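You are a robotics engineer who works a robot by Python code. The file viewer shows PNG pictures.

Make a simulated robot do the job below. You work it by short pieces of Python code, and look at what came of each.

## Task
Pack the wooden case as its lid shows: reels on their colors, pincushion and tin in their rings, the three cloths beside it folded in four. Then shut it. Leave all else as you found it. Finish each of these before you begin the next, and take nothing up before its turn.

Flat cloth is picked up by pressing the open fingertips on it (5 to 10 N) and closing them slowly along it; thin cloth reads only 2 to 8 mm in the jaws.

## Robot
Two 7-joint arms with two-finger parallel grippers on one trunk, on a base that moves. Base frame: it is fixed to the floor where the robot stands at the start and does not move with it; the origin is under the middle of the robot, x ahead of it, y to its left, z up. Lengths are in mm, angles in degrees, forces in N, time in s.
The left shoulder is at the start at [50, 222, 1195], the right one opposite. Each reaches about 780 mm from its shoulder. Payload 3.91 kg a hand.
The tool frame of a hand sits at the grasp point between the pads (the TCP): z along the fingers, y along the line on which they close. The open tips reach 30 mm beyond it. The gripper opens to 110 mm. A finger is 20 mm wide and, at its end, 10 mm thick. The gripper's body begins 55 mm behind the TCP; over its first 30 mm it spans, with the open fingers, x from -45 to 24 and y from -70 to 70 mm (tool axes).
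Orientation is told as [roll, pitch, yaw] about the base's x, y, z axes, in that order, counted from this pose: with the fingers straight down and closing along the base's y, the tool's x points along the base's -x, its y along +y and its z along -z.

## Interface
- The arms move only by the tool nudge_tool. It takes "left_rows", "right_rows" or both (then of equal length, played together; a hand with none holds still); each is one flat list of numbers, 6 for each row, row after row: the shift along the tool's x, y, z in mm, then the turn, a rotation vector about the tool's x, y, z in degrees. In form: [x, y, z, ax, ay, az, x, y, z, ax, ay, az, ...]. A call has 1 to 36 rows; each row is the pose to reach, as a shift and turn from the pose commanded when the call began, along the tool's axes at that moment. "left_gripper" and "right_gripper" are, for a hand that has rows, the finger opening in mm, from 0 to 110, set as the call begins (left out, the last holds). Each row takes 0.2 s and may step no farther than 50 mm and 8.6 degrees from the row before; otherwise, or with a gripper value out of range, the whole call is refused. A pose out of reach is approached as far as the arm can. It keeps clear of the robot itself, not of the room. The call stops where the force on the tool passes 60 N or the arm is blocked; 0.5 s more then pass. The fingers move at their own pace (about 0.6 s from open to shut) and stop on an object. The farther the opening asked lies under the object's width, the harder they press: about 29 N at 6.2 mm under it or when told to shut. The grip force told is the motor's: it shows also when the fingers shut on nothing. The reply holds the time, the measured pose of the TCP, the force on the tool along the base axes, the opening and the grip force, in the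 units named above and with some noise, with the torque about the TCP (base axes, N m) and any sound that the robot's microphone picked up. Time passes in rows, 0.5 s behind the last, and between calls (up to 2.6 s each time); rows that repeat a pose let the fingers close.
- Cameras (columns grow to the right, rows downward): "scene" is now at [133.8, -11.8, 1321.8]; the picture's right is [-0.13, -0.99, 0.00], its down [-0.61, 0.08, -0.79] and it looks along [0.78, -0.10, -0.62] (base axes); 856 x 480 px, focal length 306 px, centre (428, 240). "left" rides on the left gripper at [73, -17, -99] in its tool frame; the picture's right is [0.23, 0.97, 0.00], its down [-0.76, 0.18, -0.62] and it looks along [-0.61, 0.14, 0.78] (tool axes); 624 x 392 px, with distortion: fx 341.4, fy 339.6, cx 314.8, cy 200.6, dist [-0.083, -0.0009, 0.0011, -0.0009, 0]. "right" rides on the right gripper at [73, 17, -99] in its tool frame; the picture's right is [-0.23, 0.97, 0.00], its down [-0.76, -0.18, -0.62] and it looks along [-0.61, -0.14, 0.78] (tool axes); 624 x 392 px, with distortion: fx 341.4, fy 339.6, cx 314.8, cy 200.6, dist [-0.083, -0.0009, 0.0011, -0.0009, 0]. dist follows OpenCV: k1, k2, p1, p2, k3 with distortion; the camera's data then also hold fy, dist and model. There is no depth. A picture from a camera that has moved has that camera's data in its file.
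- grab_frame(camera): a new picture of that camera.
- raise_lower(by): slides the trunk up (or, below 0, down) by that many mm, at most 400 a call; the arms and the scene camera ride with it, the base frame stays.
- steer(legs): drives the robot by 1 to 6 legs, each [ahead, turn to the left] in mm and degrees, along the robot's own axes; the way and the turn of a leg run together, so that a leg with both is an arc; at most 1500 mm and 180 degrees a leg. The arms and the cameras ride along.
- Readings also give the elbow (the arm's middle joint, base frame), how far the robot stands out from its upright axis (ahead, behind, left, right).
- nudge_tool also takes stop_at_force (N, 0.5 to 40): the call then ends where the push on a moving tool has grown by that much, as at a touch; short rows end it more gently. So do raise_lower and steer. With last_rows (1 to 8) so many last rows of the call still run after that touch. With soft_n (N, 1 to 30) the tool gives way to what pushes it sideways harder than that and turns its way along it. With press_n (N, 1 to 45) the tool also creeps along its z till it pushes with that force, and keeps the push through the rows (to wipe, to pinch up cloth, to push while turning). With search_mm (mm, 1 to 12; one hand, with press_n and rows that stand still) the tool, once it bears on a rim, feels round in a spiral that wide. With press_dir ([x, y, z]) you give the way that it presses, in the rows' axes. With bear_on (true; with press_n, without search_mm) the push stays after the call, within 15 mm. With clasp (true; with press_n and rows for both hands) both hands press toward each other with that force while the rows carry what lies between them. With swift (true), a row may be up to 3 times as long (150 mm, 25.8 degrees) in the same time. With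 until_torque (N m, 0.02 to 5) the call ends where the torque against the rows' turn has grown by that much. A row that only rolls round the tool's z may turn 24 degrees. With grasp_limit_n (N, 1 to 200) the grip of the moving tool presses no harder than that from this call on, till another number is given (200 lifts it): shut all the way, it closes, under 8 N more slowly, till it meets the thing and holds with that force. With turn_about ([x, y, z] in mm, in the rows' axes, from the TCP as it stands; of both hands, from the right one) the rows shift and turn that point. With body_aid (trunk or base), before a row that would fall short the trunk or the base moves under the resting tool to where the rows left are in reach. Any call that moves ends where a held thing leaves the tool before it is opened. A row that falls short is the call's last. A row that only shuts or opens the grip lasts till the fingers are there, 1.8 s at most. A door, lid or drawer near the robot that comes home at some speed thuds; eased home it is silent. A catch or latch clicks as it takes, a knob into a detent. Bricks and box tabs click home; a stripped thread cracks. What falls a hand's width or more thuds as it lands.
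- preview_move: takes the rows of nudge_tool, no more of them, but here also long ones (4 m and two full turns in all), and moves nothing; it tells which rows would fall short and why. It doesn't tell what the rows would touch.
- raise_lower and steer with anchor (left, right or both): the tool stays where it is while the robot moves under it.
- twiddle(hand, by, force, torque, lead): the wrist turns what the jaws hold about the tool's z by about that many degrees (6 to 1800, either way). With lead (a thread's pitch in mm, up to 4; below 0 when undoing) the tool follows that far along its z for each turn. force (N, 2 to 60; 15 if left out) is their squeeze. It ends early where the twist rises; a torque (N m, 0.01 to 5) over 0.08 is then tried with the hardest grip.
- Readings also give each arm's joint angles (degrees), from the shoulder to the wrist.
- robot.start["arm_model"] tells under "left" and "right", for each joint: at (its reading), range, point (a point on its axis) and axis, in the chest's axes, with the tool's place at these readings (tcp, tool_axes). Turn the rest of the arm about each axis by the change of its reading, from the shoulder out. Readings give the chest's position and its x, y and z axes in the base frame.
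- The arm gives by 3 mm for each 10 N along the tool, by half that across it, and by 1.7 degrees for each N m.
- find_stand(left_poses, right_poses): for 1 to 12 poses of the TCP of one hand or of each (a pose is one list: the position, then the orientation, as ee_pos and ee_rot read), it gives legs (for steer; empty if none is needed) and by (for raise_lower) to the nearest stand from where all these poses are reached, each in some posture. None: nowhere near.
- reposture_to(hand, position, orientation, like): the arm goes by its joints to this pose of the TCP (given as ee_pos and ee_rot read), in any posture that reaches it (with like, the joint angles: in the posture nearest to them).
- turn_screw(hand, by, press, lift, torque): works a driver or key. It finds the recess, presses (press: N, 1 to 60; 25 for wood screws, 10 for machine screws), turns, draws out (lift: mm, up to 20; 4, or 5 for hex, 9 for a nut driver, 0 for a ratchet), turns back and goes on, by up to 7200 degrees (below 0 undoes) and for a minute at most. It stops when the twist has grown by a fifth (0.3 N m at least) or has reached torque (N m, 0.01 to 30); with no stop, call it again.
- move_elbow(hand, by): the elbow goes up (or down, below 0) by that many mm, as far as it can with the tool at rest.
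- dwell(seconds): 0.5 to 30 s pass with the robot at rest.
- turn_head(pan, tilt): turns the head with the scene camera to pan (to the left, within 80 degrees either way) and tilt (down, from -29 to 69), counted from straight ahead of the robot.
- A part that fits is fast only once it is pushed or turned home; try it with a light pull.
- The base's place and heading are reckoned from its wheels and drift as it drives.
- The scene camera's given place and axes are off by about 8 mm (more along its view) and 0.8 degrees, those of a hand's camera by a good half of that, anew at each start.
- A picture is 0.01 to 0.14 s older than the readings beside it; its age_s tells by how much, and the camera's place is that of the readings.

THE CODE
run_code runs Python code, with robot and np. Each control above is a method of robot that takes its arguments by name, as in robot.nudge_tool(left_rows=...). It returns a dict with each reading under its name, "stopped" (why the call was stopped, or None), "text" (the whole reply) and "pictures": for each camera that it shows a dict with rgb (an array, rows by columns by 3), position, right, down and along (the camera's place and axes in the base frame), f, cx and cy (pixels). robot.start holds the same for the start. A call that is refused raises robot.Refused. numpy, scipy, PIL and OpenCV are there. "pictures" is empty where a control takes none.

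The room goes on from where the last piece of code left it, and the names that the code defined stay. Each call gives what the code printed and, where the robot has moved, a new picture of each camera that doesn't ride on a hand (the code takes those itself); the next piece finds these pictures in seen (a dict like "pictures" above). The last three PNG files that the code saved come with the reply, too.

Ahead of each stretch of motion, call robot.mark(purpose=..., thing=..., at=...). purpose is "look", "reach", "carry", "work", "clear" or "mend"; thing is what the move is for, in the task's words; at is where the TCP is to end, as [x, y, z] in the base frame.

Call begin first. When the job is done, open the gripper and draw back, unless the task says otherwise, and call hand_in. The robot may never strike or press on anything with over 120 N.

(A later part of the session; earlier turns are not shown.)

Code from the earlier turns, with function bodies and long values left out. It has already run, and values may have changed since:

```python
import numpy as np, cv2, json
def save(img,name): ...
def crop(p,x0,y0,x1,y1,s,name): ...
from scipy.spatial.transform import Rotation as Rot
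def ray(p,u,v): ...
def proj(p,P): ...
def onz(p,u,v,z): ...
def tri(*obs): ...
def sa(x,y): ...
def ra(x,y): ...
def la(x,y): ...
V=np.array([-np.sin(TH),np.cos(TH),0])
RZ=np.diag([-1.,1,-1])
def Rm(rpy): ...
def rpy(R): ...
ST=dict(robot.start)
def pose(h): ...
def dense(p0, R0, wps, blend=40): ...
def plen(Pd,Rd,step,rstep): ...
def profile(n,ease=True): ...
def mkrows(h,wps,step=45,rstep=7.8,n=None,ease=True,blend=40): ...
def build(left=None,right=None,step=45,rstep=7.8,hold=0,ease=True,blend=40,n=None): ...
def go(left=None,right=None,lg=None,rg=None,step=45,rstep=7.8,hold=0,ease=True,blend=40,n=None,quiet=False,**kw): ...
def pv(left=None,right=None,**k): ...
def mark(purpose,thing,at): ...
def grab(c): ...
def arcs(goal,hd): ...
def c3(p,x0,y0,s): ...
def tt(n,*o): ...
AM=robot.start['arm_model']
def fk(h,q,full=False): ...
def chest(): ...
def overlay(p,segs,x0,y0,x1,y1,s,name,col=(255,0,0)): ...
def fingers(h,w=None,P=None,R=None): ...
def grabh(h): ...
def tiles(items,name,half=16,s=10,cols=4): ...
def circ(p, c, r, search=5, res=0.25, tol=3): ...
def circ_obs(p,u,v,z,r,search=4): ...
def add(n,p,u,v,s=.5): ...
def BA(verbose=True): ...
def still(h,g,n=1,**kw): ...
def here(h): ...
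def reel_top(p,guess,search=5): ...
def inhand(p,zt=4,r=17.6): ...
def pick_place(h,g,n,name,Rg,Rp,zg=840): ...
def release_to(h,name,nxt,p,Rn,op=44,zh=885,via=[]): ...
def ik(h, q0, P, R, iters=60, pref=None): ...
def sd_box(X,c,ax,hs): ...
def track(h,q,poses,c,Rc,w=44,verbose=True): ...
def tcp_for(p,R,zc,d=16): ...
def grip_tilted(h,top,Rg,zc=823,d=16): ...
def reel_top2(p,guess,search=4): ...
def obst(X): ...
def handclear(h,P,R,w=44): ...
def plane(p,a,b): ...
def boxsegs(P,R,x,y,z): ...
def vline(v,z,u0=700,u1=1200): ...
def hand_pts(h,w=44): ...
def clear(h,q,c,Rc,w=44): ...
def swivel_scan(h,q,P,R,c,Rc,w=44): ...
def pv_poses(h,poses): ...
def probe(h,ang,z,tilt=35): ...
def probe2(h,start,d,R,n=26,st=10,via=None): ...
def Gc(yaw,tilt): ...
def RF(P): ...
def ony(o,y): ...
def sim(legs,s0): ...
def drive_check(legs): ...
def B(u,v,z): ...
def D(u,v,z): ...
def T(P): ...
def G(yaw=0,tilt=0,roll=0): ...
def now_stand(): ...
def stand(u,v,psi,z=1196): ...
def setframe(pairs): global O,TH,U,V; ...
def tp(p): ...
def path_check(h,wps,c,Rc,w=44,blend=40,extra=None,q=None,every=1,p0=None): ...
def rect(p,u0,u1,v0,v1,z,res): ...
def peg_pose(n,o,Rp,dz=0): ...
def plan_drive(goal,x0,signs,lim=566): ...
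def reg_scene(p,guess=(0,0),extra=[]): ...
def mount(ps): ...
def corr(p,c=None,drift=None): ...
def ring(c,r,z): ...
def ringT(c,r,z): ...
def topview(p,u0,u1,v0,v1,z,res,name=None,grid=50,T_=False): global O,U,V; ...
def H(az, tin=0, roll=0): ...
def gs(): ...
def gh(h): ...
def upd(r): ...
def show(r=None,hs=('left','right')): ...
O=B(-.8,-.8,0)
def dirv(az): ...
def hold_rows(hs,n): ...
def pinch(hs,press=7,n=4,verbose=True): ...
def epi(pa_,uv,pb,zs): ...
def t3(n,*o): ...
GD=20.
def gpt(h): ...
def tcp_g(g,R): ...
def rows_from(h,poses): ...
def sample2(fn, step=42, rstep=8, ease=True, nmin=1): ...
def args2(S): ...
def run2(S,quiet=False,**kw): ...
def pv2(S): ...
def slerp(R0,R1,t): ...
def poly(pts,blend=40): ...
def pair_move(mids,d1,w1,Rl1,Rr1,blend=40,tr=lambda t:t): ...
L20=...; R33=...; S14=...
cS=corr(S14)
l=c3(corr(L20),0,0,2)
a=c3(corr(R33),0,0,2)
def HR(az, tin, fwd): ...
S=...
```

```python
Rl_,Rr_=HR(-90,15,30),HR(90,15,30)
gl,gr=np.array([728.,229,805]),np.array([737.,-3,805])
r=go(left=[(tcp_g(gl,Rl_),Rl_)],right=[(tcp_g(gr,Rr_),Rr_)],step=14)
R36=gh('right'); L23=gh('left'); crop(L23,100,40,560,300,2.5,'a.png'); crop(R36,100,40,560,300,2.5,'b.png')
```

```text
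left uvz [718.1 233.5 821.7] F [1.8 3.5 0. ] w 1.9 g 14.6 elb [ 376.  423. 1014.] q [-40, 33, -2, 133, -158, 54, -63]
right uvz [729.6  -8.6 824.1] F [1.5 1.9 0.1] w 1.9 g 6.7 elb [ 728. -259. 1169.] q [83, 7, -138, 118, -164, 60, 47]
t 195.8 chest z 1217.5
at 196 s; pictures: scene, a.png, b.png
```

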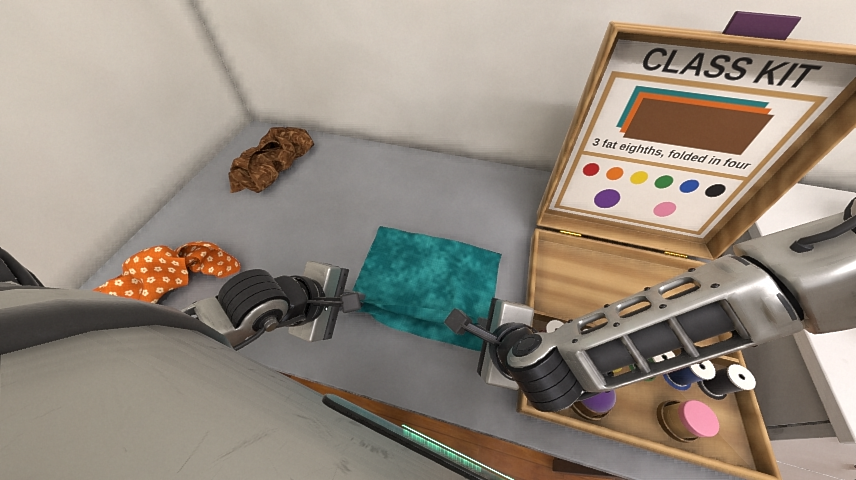

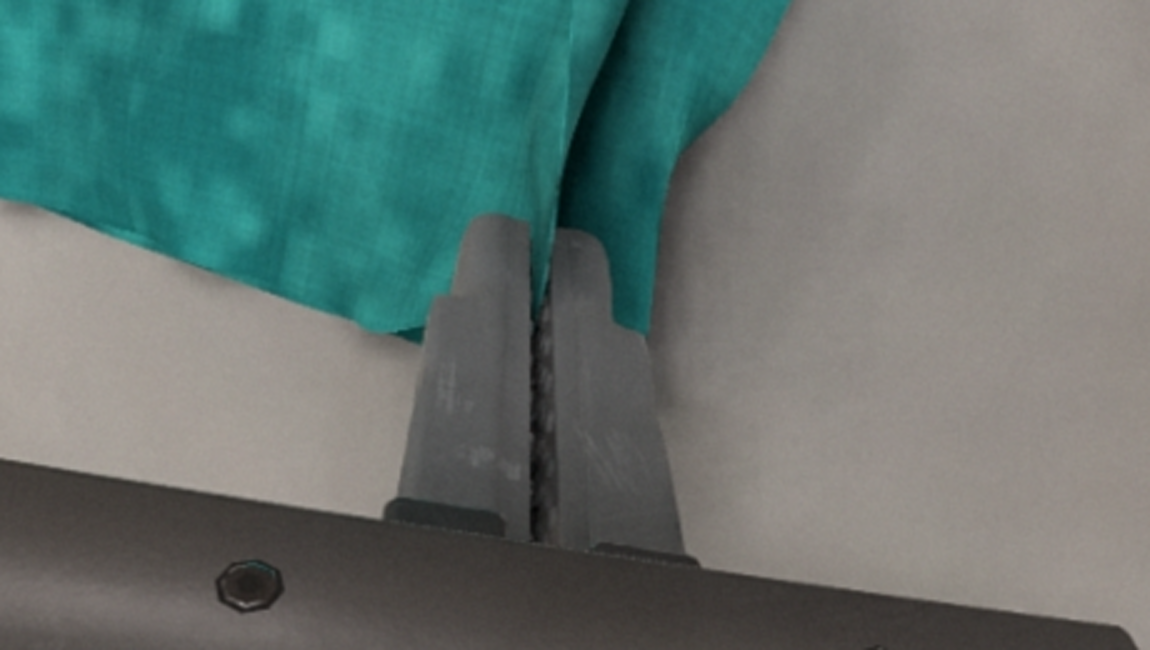

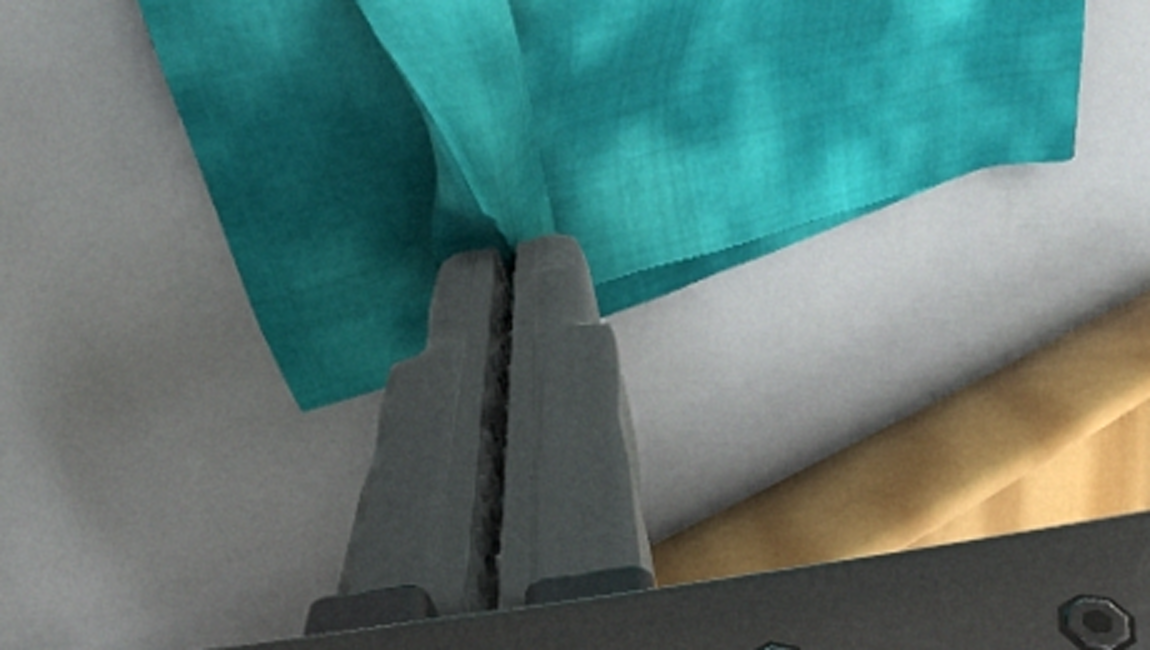

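```python
mark('clear','teal cloth',tcp_g(gl+[-30,30,130],Rl_))
upd(robot.nudge_tool(**hold_rows(['left','right'],1),left_gripper=14.,right_gripper=14.))
Rl2,Rr2=HR(-90,15,18),HR(90,15,18)
r=go(left=[(tcp_g(gl+[-32,3,-2],Rl2),Rl2,8),(tcp_g(np.array([720,300,950.]),H(-70,15)),H(-70,15))],right=[(tcp_g(gr+[-42,-5,-2],Rr2),Rr2,8),(tcp_g(np.array([690,-40,950.]),H(60,15)),H(60,15))],step=30)
S17=gs(); R37=gh('right'); L24=gh('left'); crop(L24,0,0,624,392,2,'a.png'); crop(R37,0,0,624,392,2,'b.png'); topview(corr(S17),620,1000,-60,320,783,.35,'c.png')
```

```text
left uvz [718.3 306.  969.6] F [-0.8  0.9 -1.1] w 13.8 g 0.1 elb [ 467.  489. 1054.] q [-27, 52, 28, 140, -107, 99, -34]
right uvz [686.  -43.8 969.3] F [ 2.2 -0.4 -0.5] w 14.1 g 0.1 elb [ 691. -360. 1239.] q [96, 29, -112, 136, -111, 62, 44]
t 198.7 chest z 1217.7
at 199 s; pictures: scene, a.png, b.png, c.png
```

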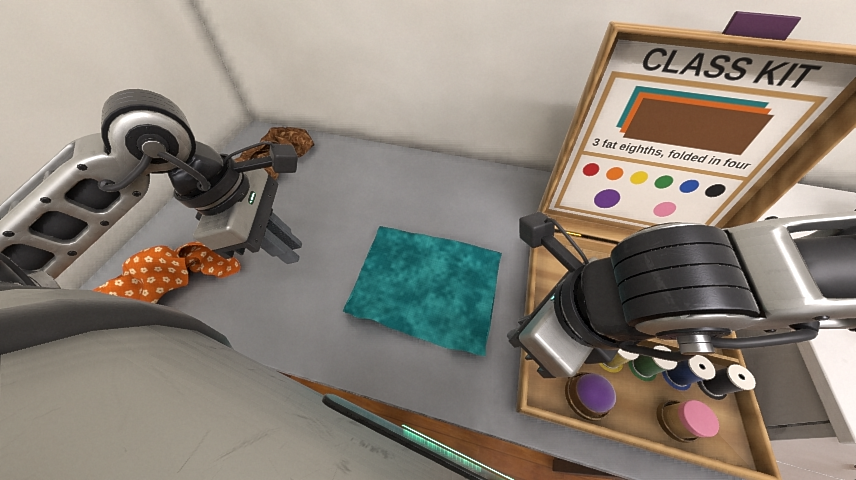

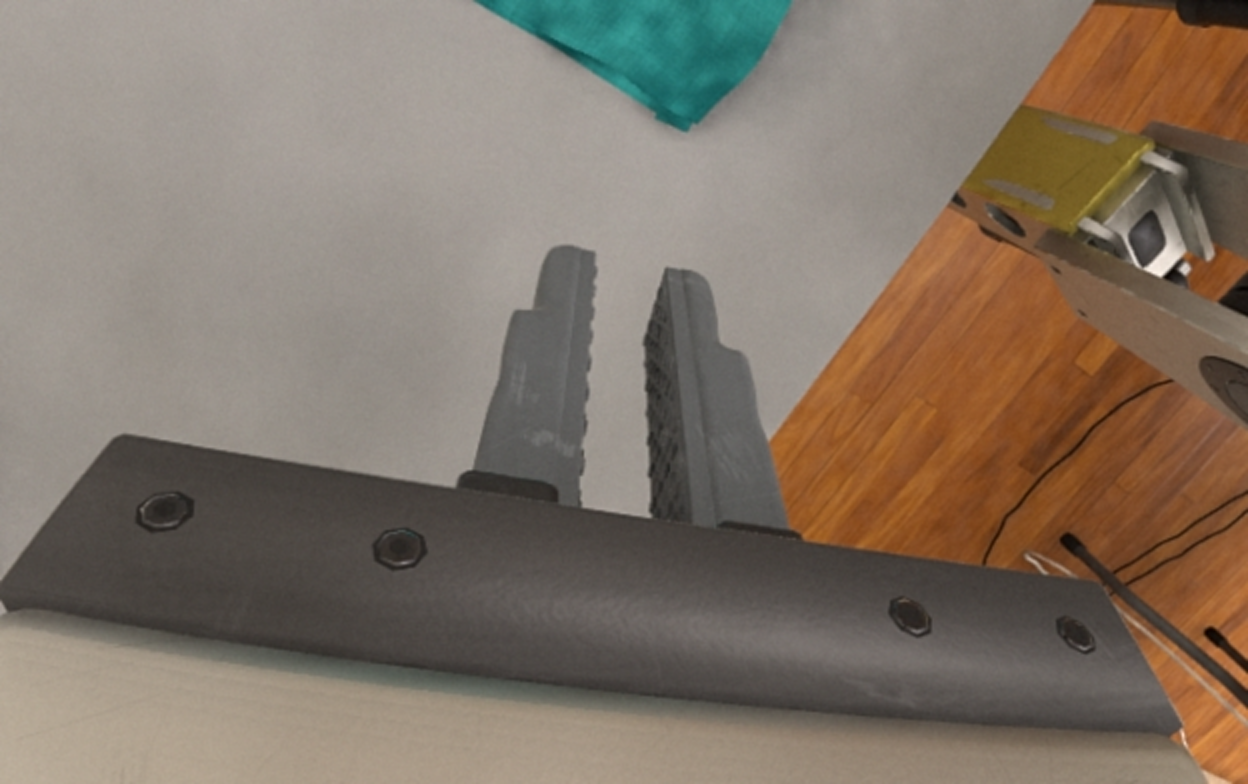

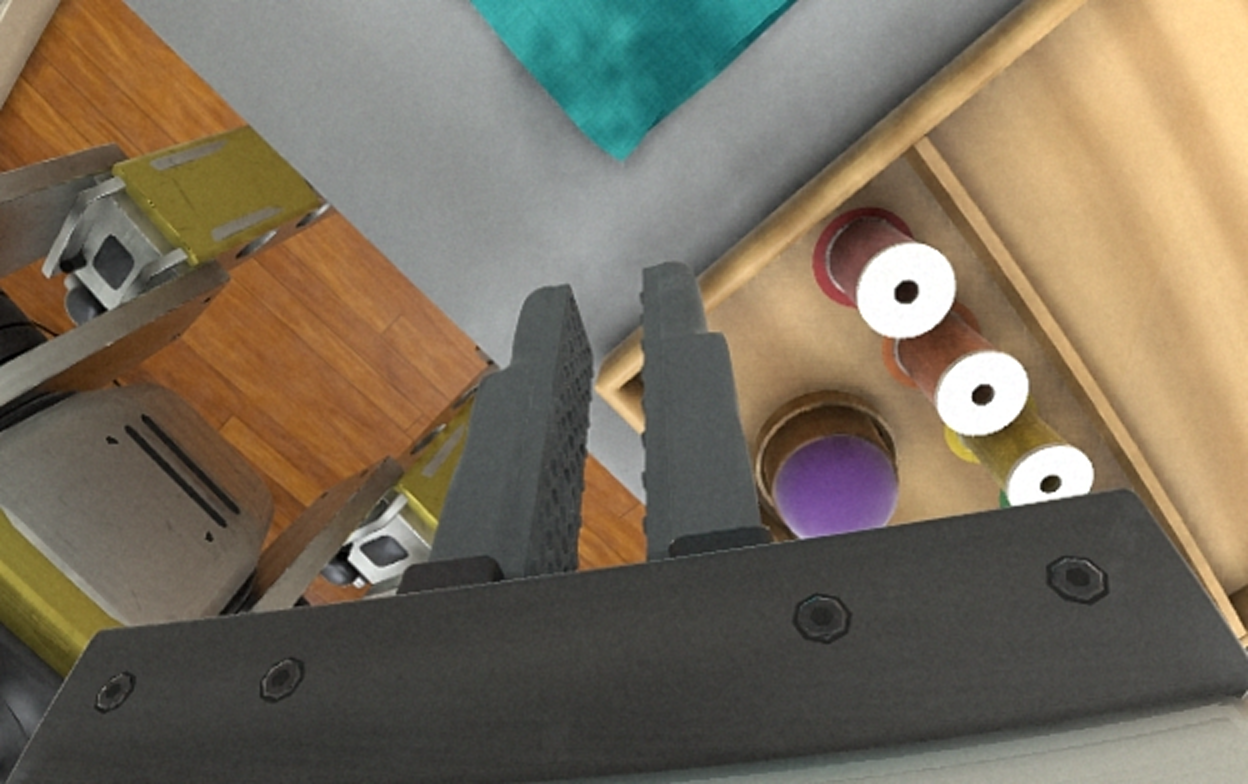

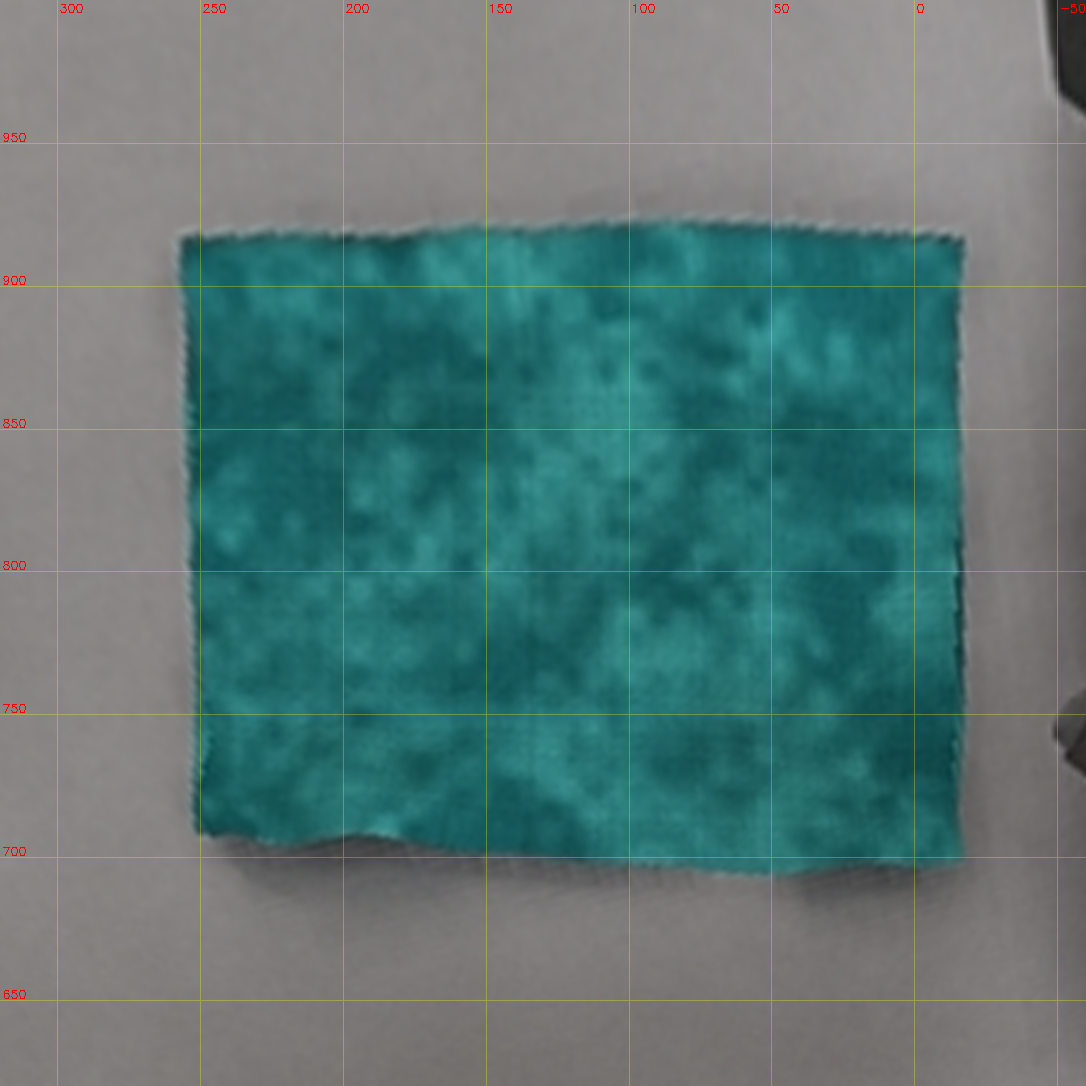

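```python
s0=gs()
crop(s0,0,0,856,480,2,'s0.png')
topview(corr(s0),560,1220,-450,800,781,1.0,'top.png')
show()
```

```text
left uvz [718.3 306.  969.6] F [-0.8  0.9 -1.1] w 13.8 g 0.1 elb [ 467.  489. 1054.] q [-27, 52, 28, 140, -107, 99, -34]
right uvz [686.  -43.8 969.3] F [ 2.2 -0.4 -0.5] w 14.1 g 0.1 elb [ 691. -360. 1239.] q [96, 29, -112, 136, -111, 62, 44]
t 198.7 chest z 1217.7
at 199 s; pictures: s0.png, top.png
```

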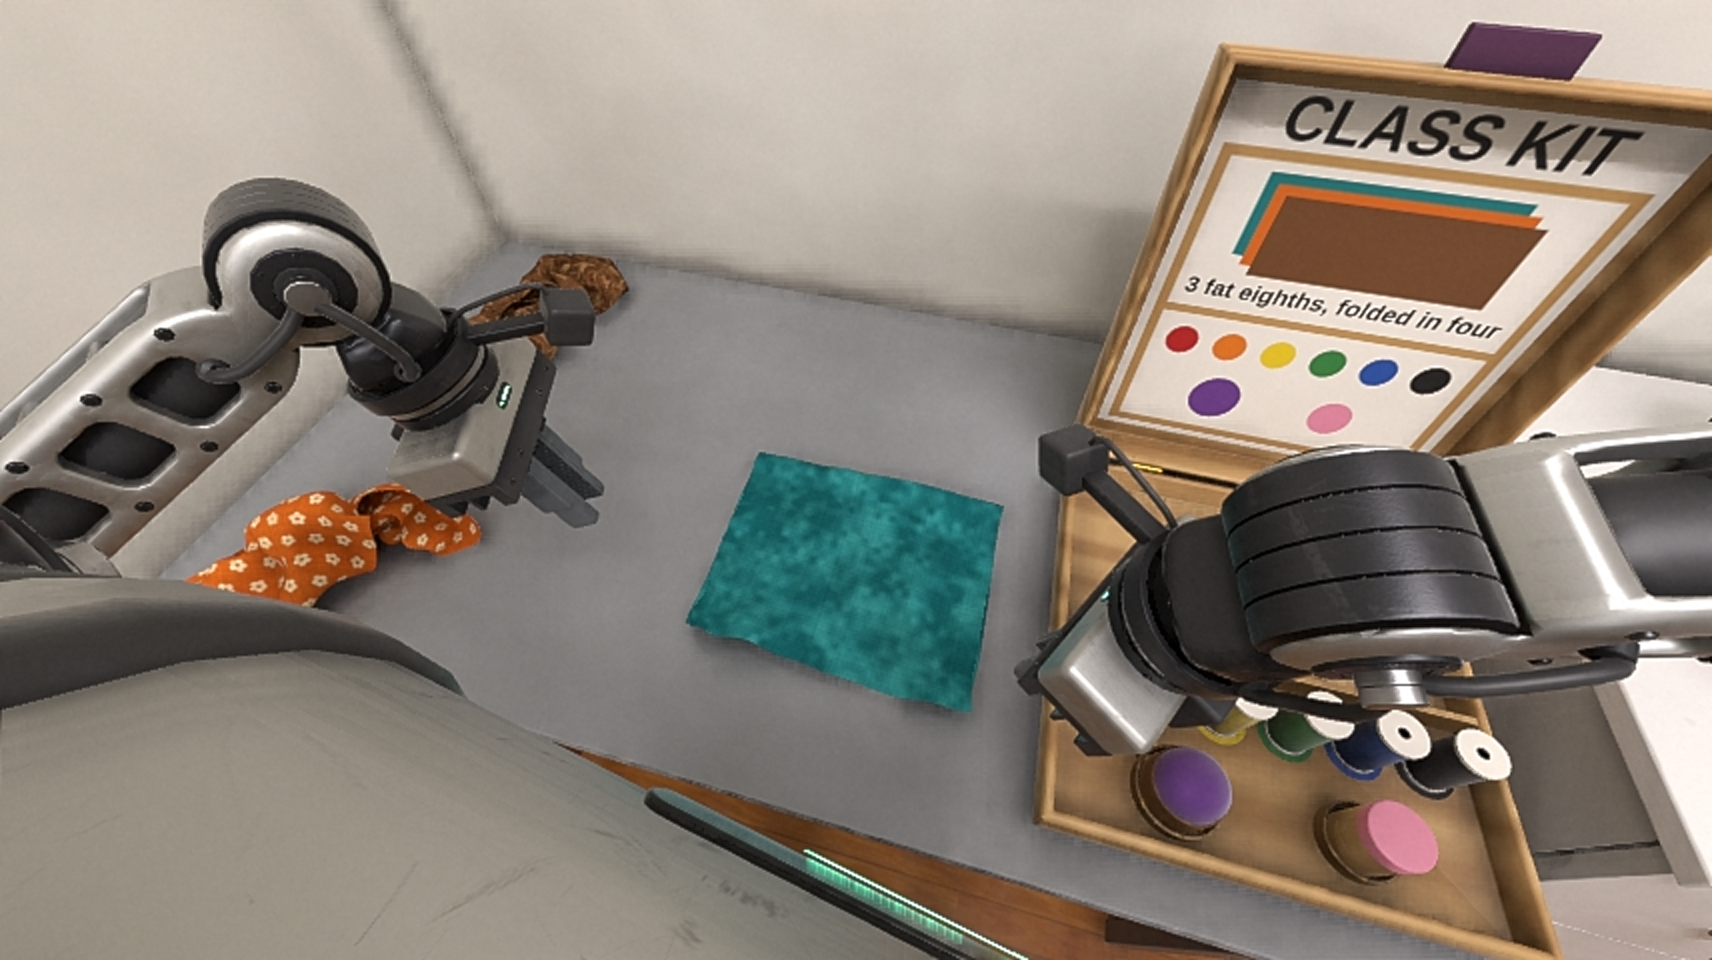

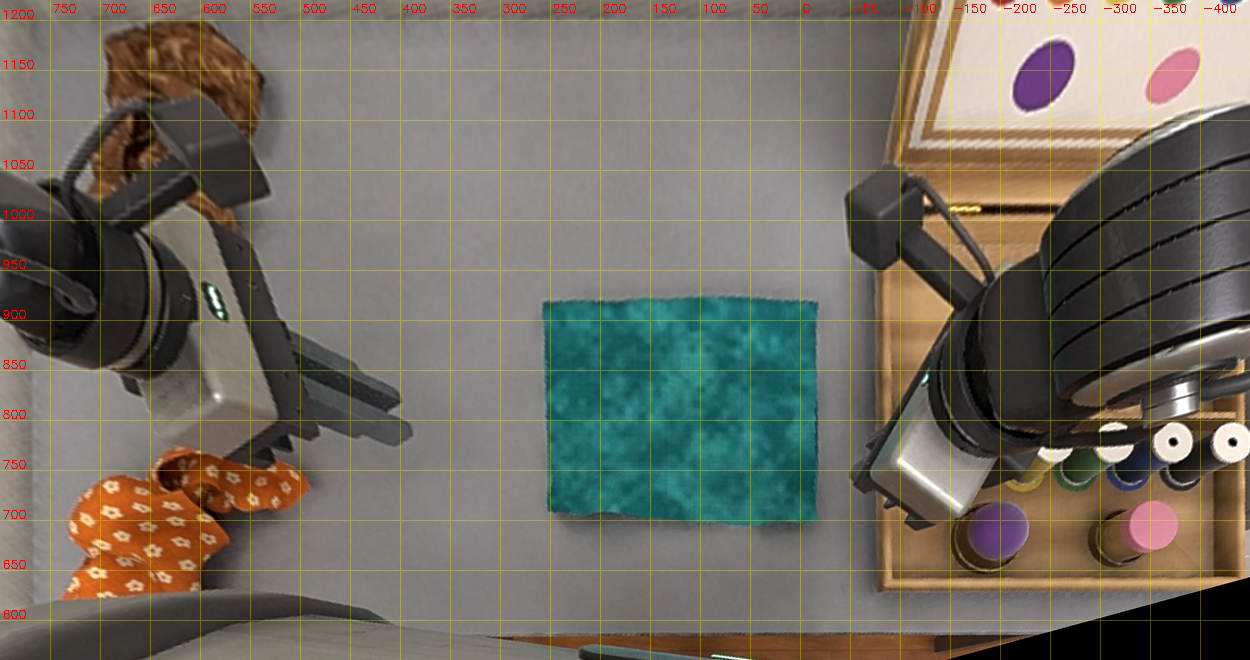

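```python
print(AM['left']['range']); print(AM['right']['range'])
c,Rc=chest()
print(T(c),Rc.round(2))
def ikp(h,g,R,q0):
    P=tcp_g(g,R); q,e=ik(h,q0,Rc.T@(P-c),Rc.T@R,200); cl,el=clear(h,q,c,Rc,14)
    return q,e,el,{k:v for k,v in cl.items() if min(v)<40 and k!='table'}
qL0=np.array([100,30,-105,100,-90,70,0.]); qR0=np.array(ST['right_joint angles'])
for az in(0,180):
    print('L far',az,*[np.round(x,2) if not isinstance(x,dict) else x for x in ikp('left',(900,119,790),H(az,0),qL0)])
    print('L far(low)',az,*[np.round(x,2) if not isinstance(x,dict) else x for x in ikp('left',(900,119,790),H(az,0),np.array(ST['left_joint angles']))])
    print('R near',az,*[np.round(x,2) if not isinstance(x,dict) else x for x in ikp('right',(722,119,790),H(az,0),qR0)])
    print('L near',az,*[np.round(x,2) if not isinstance(x,dict) else x for x in ikp('left',(722,119,790),H(az,0),qL0)])
    print('R far',az,*[np.round(x,2) if not isinstance(x,dict) else x for x in ikp('right',(900,119,790),H(az,0),qR0)])
for az,ti in((90,-15),(-90,15)):
    for g in((945,-152,930),(818,-152,800)):
        print('L case',az,g,*[np.round(x,2) if not isinstance(x,dict) else x for x in ikp('left',g,HR(az,ti,15),qL0)])
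for az,ti in((90,15),(-90,-15)):
    for g in((945,-332,930),(818,-332,800)):
        print('R case',az,g,*[np.round(x,2) if not isinstance(x,dict) else x for x in ikp('right',g,HR(az,ti,15),qR0)])
print(GD)
```

```text
[[-66.0, 170.0], [-23.0, 147.0], [-147.0, 147.0], [2.0, 144.0], [-164.0, 164.0], [-115.0, 115.0], [-172.0, 172.0]]
[[-66.0, 170.0], [-23.0, 147.0], [-147.0, 147.0], [2.0, 144.0], [-164.0, 164.0], [-115.0, 115.0], [-172.0, 172.0]]
[ 419.9   28.2 1217.7] [[ 0.9  0.4  0. ]
 [-0.4  0.9  0. ]
 [-0.   0.   1. ]]
L far 0 [  77.2   28.2 -113.7   80.4  -97.5   59.1   64.2] 0.0 [ 774.5  331.6 1149.9] {}
L far(low) 0 [  29.9   14.3  -33.4   80.4 -152.7   98.8   36.8] 0.0 [664.4 283.7 973.5] {}
R near 0 [  66.6  -12.  -110.5   79.3 -110.8   71.7   91.4] 0.0 [ 709.7 -153.  1096.9] {}
L near 0 [  73.5   36.  -119.9  118.1 -123.5   63.8  101.2] 0.0 [ 754.7  371.  1136.9] {}
R far 0 [  62.5  -20.   -91.3   16.7 -109.8   71.    43.5] 0.64 [ 696.  -110.3 1091.1] {'lid': (16, 70), 'case': (31, 142)}
L far 180 [  79.4   27.3 -117.3   80.3  -95.    57.  -115.7] 0.0 [ 777.9  327.2 1158.4] {}
L far(low) 180 [  42.4   25.9  -58.1   80.4 -132.    88.3 -129.7] 0.0 [ 704.8  330.7 1021.7] {}
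R near 180 [  81.5  -20.  -127.    79.2  -92.3   55.2  -84.9] 0.0 [ 723.1 -117.9 1165.2] {}
L near 180 [  82.    31.1 -130.   118.1 -121.2   56.3  -73.4] 0.0 [ 772.5  348.2 1168.2] {}
R far 180 [  62.6  -20.   -92.2   16.6 -108.9   70.8 -136.5] 0.64 [ 696.2 -110.3 1091.5] {'lid': (30, 70), 'case': (31, 142)}
L case 90 (945, -152, 930) [  86.8   -4.8 -105.2   59.4  -95.7   56.8  163.7] 0.0 [ 784.3  160.6 1196.1] {'lid': (22, 95)}
L case 90 (818, -152, 800) [  43.5   -2.5  -75.9   76.  -150.7   73.5  169. ] 0.0 [ 699.8  183.2 1005.9] {'case': (-19, 141)}
L case -90 (945, -152, 930) [  86.4   -4.6 -104.4   59.5  -96.5   57.2  -16.2] 0.0 [ 784.4  161.5 1194.1] {'lid': (22, 96)}
L case -90 (818, -152, 800) [  75.4   -6.3 -117.6   76.2 -120.4   49.8   15.9] 0.0 [ 771.3  155.6 1134.5] {'case': (-19, 141)}
R case 90 (945, -332, 930) [  92.8   48.3 -113.4   71.9  -67.5   53.   -84.3] 0.0 [ 623.7 -434.3 1219.9] {'lid': (26, 100)}
R case 90 (818, -332, 800) [  91.    56.9 -137.6   92.   -75.6   23.9  -77.3] 0.0 [ 582.  -461.2 1205.9] {'case': (-19, 141)}
R case -90 (945, -332, 930) [  88.7   49.3 -106.3   72.   -72.3   55.7   97. ] 0.0 [ 619.9 -437.  1207.2] {'lid': (26, 100)}
R case -90 (818, -332, 800) [  73.2   63.1 -111.3   92.   -88.7   35.   105.7] 0.0 [ 549.1 -471.9 1166.9] {'case': (-19, 141), 'dresser': (25, 129)}
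20.0
at 199 s; pictures: none, as the robot has not moved
```

```python
l0=gh('left'); r0=gh('right')
a=topview(corr(s0),670,950,-50,290,781,0.4,None,grid=20)
save(a,'top.png')
crop(l0,0,0,624,392,2,'l0.png'); crop(r0,0,0,624,392,2,'r0.png')
```

```text
at 199 s; pictures: top.png, l0.png, r0.png
```

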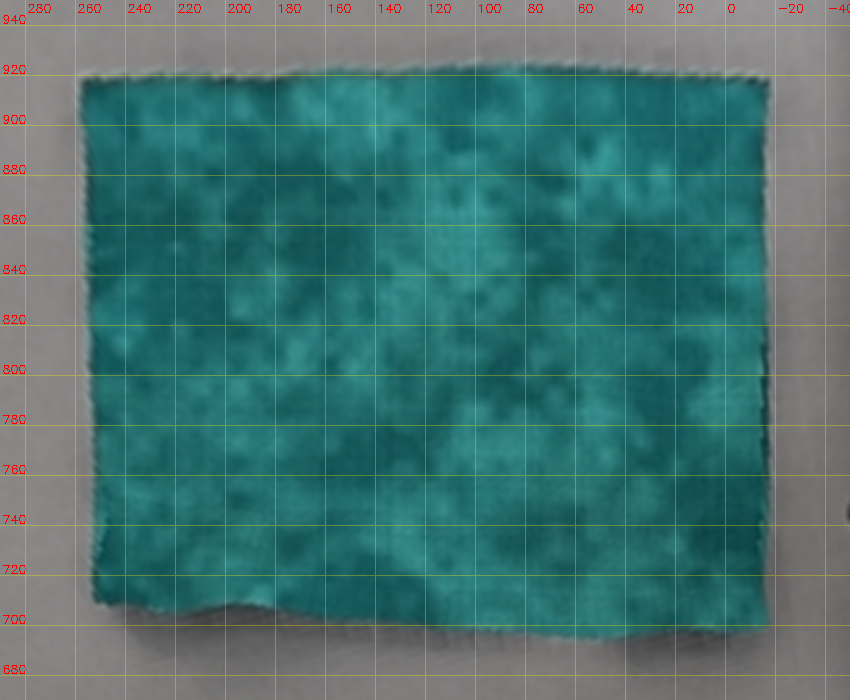

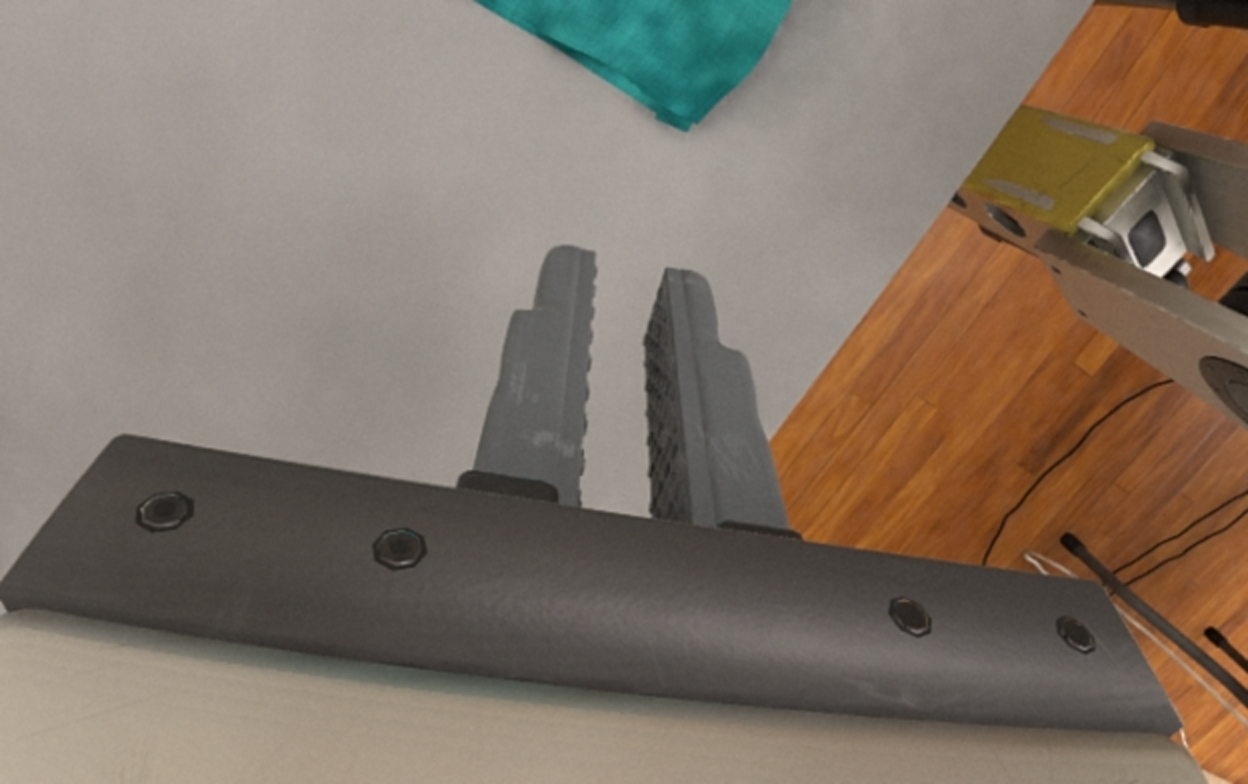

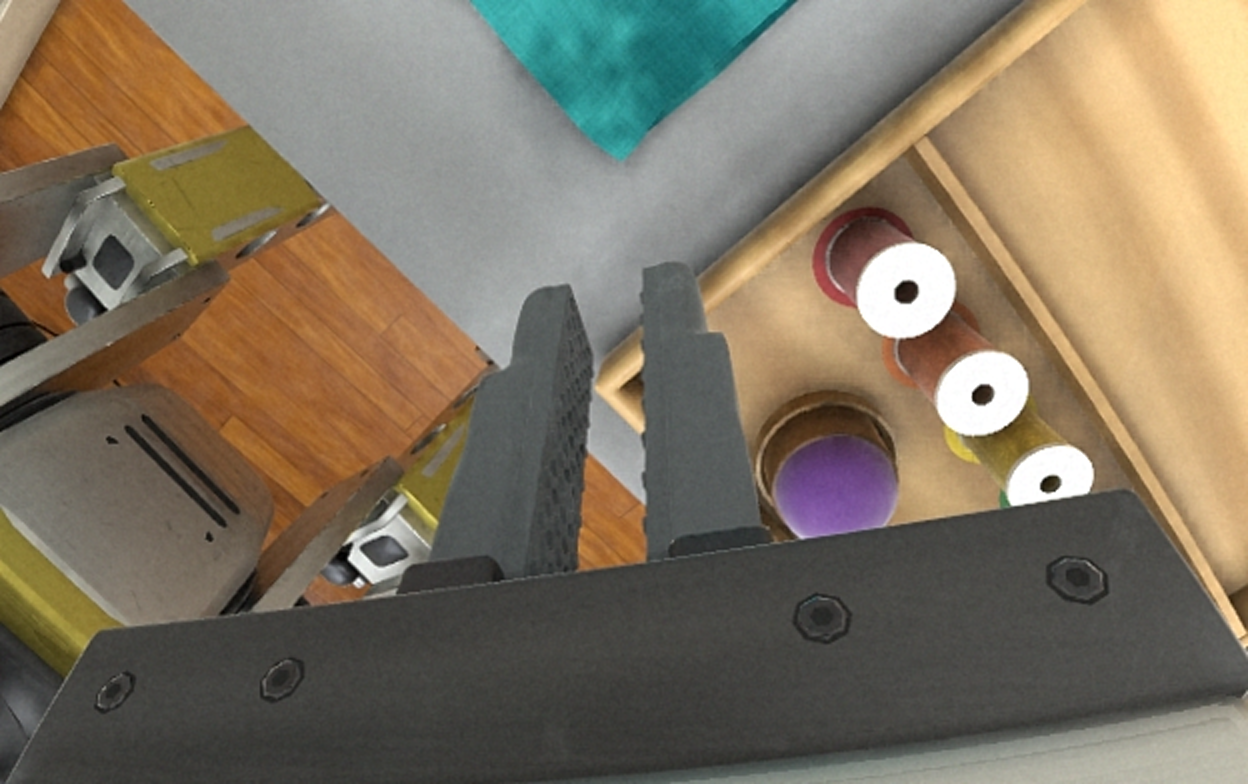

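```python
def eul(R): return Rot.from_matrix(R@RZ.T).as_euler('xyz',degrees=True)
print(eul(pose('left')[1]),ST['left_ee_rot'])
RL=H(0,-4); RR=H(0,4)
gL=np.array([898,120,789.]); gR=np.array([728,118,789.])
Ph=tcp_g(gL+[0,5,90],RL)
qt,e=ik('left',np.array([77,28,-114,80,-97,59,64.]),Rc.T@(Ph-c),Rc.T@RL,200); print(qt.round(),e)
q0=np.array(ST['left_joint angles'])
for t in np.linspace(0,1,9):
    q=q0+(qt-q0)*t; p,R_=fk('left',q); cl,el=clear('left',q,c,Rc,14)
    print(T(Rc@p+c).round(),el.round(),{k:v for k,v in cl.items() if min(v)<80})
```

```text
[ 0.  15.4 95.9] [0.0, 15.4, 95.9]
[  87.   33. -110.   88.  -88.   70.   62.] 0.001814217894933539
[718. 306. 970.] [ 467.  489. 1054.] {}
[742. 251. 954.] [ 506.  473. 1029.] {}
[761. 192. 946.] [ 551.  455. 1016.] {}
[773. 137. 940.] [ 600.  436. 1015.] {}
[780.  93. 934.] [ 649.  416. 1028.] {}
[789.  65. 922.] [ 693.  398. 1054.] {}
[808.  59. 906.] [ 731.  381. 1093.] {}
[844.  79. 895.] [ 758.  366. 1141.] {}
[899. 125. 899.] [ 774.  354. 1197.] {}
at 199 s; pictures: none, as the robot has not moved
```

```python
mark('reach','teal cloth',tcp_g(gL,RL))
try:
    r=upd(robot.reposture_to(hand='left',position=[float(x) for x in Ph],orientation=[float(x) for x in eul(RL)],like=[80,29,-113,86,-95,64,62]))
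    show(r)
except robot.Refused as e: print('refused',e)
pv(left=[(tcp_g(gL+[0,0,3],RL),RL)],right=[(tcp_g(gR+[-5,-25,60],RR),RR),(tcp_g(gR+[0,0,3],RR),RR)])
```

```text
left uvz [899.3 125.4 899. ] F [-1.9 -0.7 -1.4] w 13.8 g 0.0 elb [ 773.  357. 1190.] q [85, 34, -108, 88, -90, 71, 62]
right uvz [685.9 -43.7 969.3] F [ 2.7 -0.7  0.4] w 14.1 g 0.1 elb [ 691. -360. 1239.] q [96, 29, -112, 136, -111, 62, 44]
t 203.1 chest z 1217.5
every row is in reach
at 203 s; pictures: scene
```

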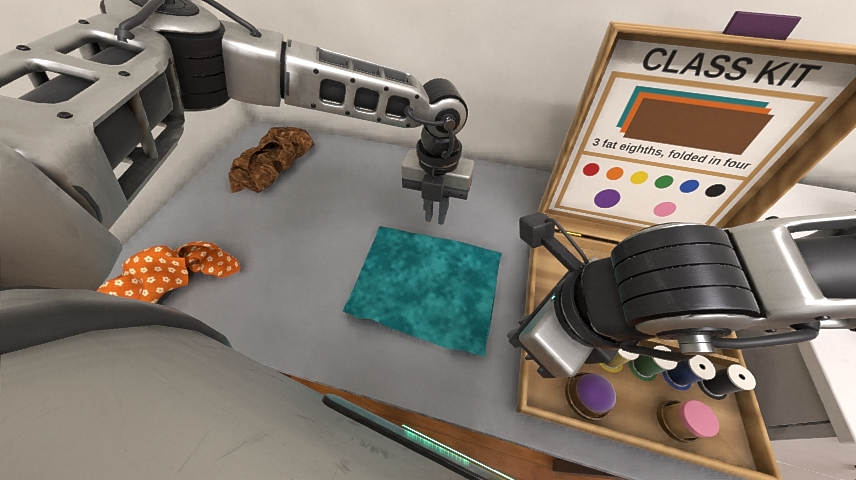

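```python
l1=gh('left'); s1=gs()
topview(corr(l1),670,950,-50,290,781,0.4,'top.png',grid=20)
crop(l1,0,0,624,392,2,'l0.png')
pv(left=[(tcp_g(gL+[0,0,4],RL),RL)],right=[(tcp_g(gR+[-5,-25,60],RR),RR),(tcp_g(gR+[0,0,4],RR),RR)])
```

```text
every row is in reach
at 203 s; pictures: scene, top.png, l0.png
```

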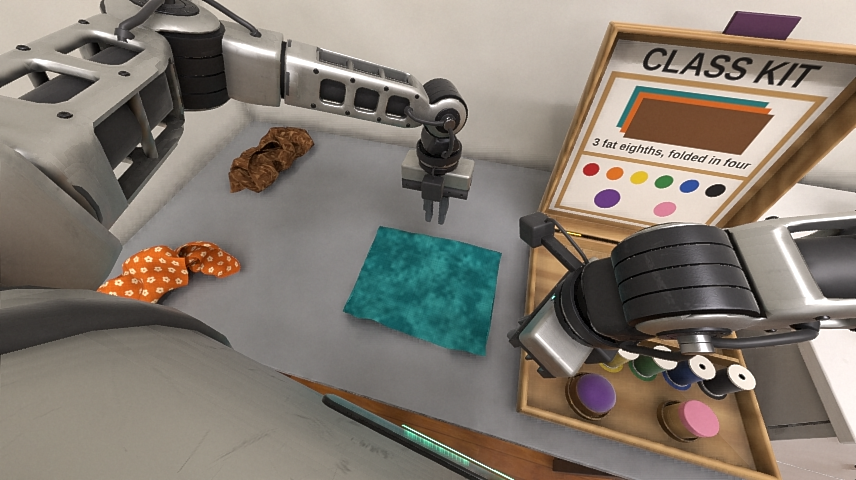

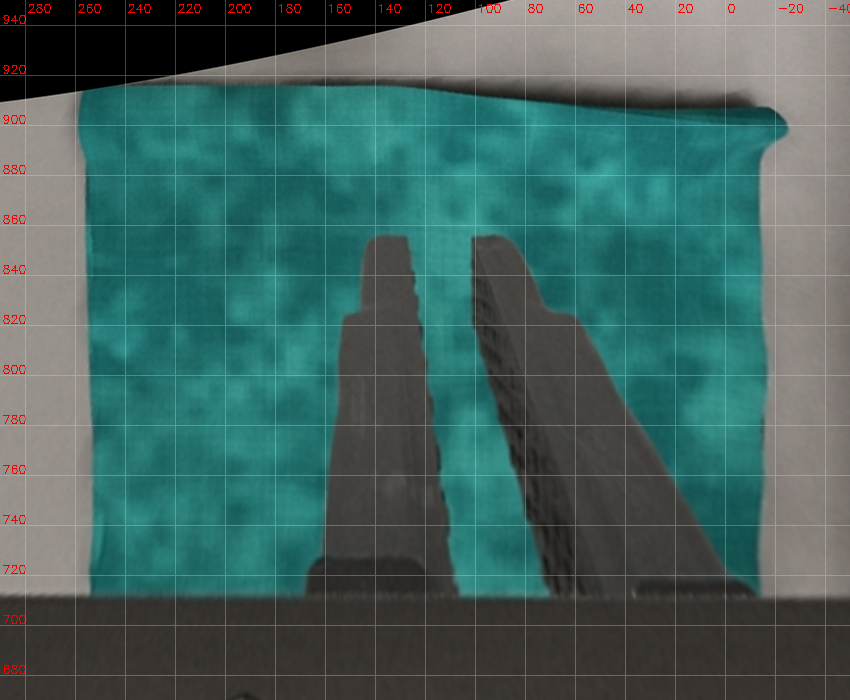

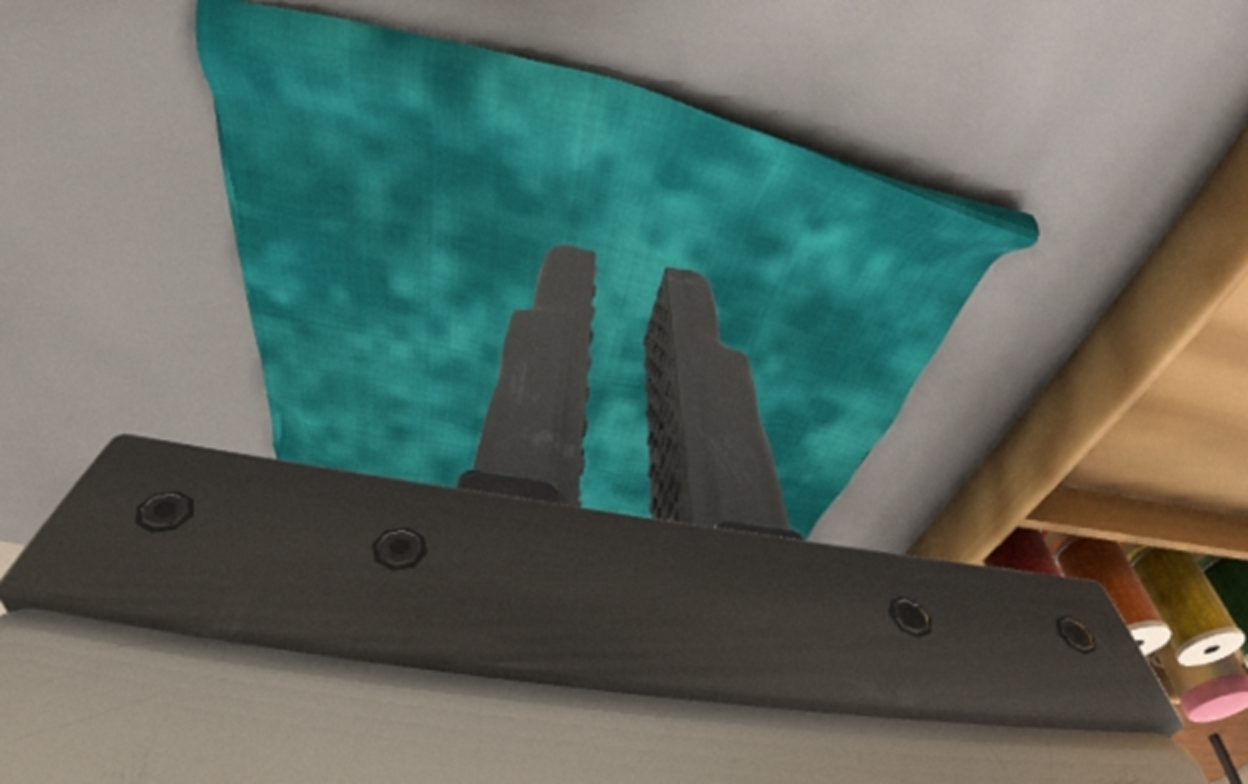

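```python
gL=np.array([893,120,789.]); gR=np.array([727,119,789.])
mark('reach','teal cloth',tcp_g(gL,RL))
r=go(left=[(tcp_g(gL+[0,0,45],RL),RL),(tcp_g(gL+[0,0,4],RL),RL)],right=[(tcp_g(gR+[-3,-15,55],RR),RR),(tcp_g(gR+[0,0,4],RR),RR)],lg=38,rg=38,step=40)
l2=gh('left'); r2=gh('right')
save(np.vstack([l2['rgb'],r2['rgb']]),'h.png')
```

```text
left uvz [894.5 120.1 813. ] F [-1.2  0.5 -2. ] w 37.8 g 0.0 elb [ 772.  332. 1143.] q [76, 28, -110, 79, -95, 64, 60]
right uvz [726.2 118.7 812.6] F [ 1.4 -0.9  0.3] w 37.8 g 0.1 elb [ 712. -153. 1102.] q [68, -12, -112, 81, -114, 71, 96]
t 205.7 chest z 1217.4
at 206 s; pictures: scene, h.png
```

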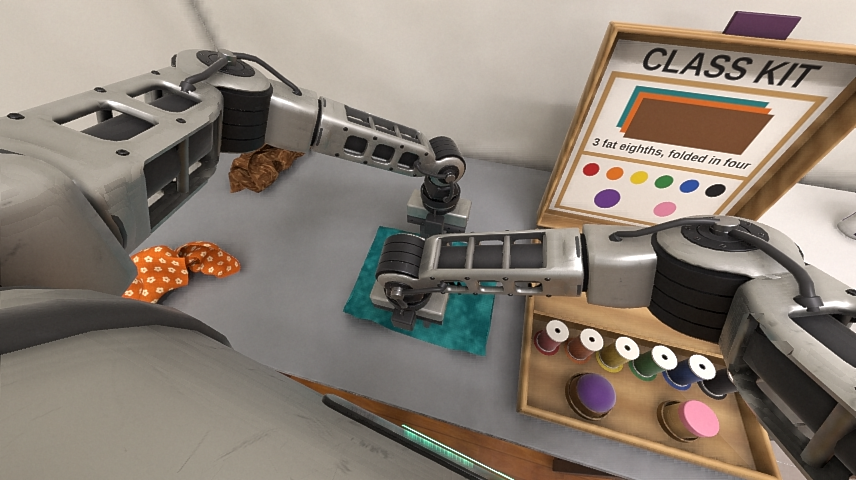

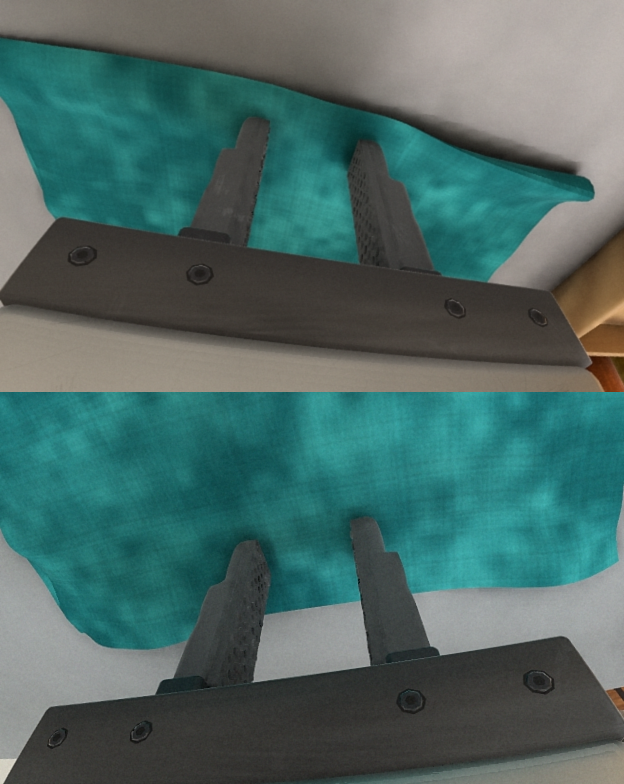

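```python
mark('work','teal cloth',tcp_g(gL,RL))
r=pinch(['left','right'])
l2=gh('left'); r2=gh('right')
save(cv2.resize(np.vstack([l2['rgb'],r2['rgb']]),None,fx=1.5,fy=1.5,interpolation=cv2.INTER_CUBIC),'h.png')
```

```text
left uvz [895.  119.6 811.8] F [-2.3  2.2  9.2] w 37.8 g 0.0 elb [ 772.  332. 1142.] q [75, 28, -110, 78, -95, 63, 60]
right uvz [727.1 119.  812.1] F [ 1.3 -1.6  8.9] w 37.8 g 0.0 elb [ 711. -152. 1102.] q [68, -12, -112, 81, -114, 71, 95]
t 206.7 chest z 1217.5
left uvz [895.  118.7 811.9] F [-0.4  0.9  8. ] w 2.2 g 11.7 elb [ 772.  332. 1141.] q [75, 28, -110, 78, -95, 63, 60]
right uvz [726.8 118.7 812.2] F [1.  0.9 6.5] w 2.2 g 5.9 elb [ 712. -154. 1102.] q [68, -12, -112, 81, -114, 71, 95]
t 210.4 chest z 1217.4
at 210 s; pictures: scene, h.png
```

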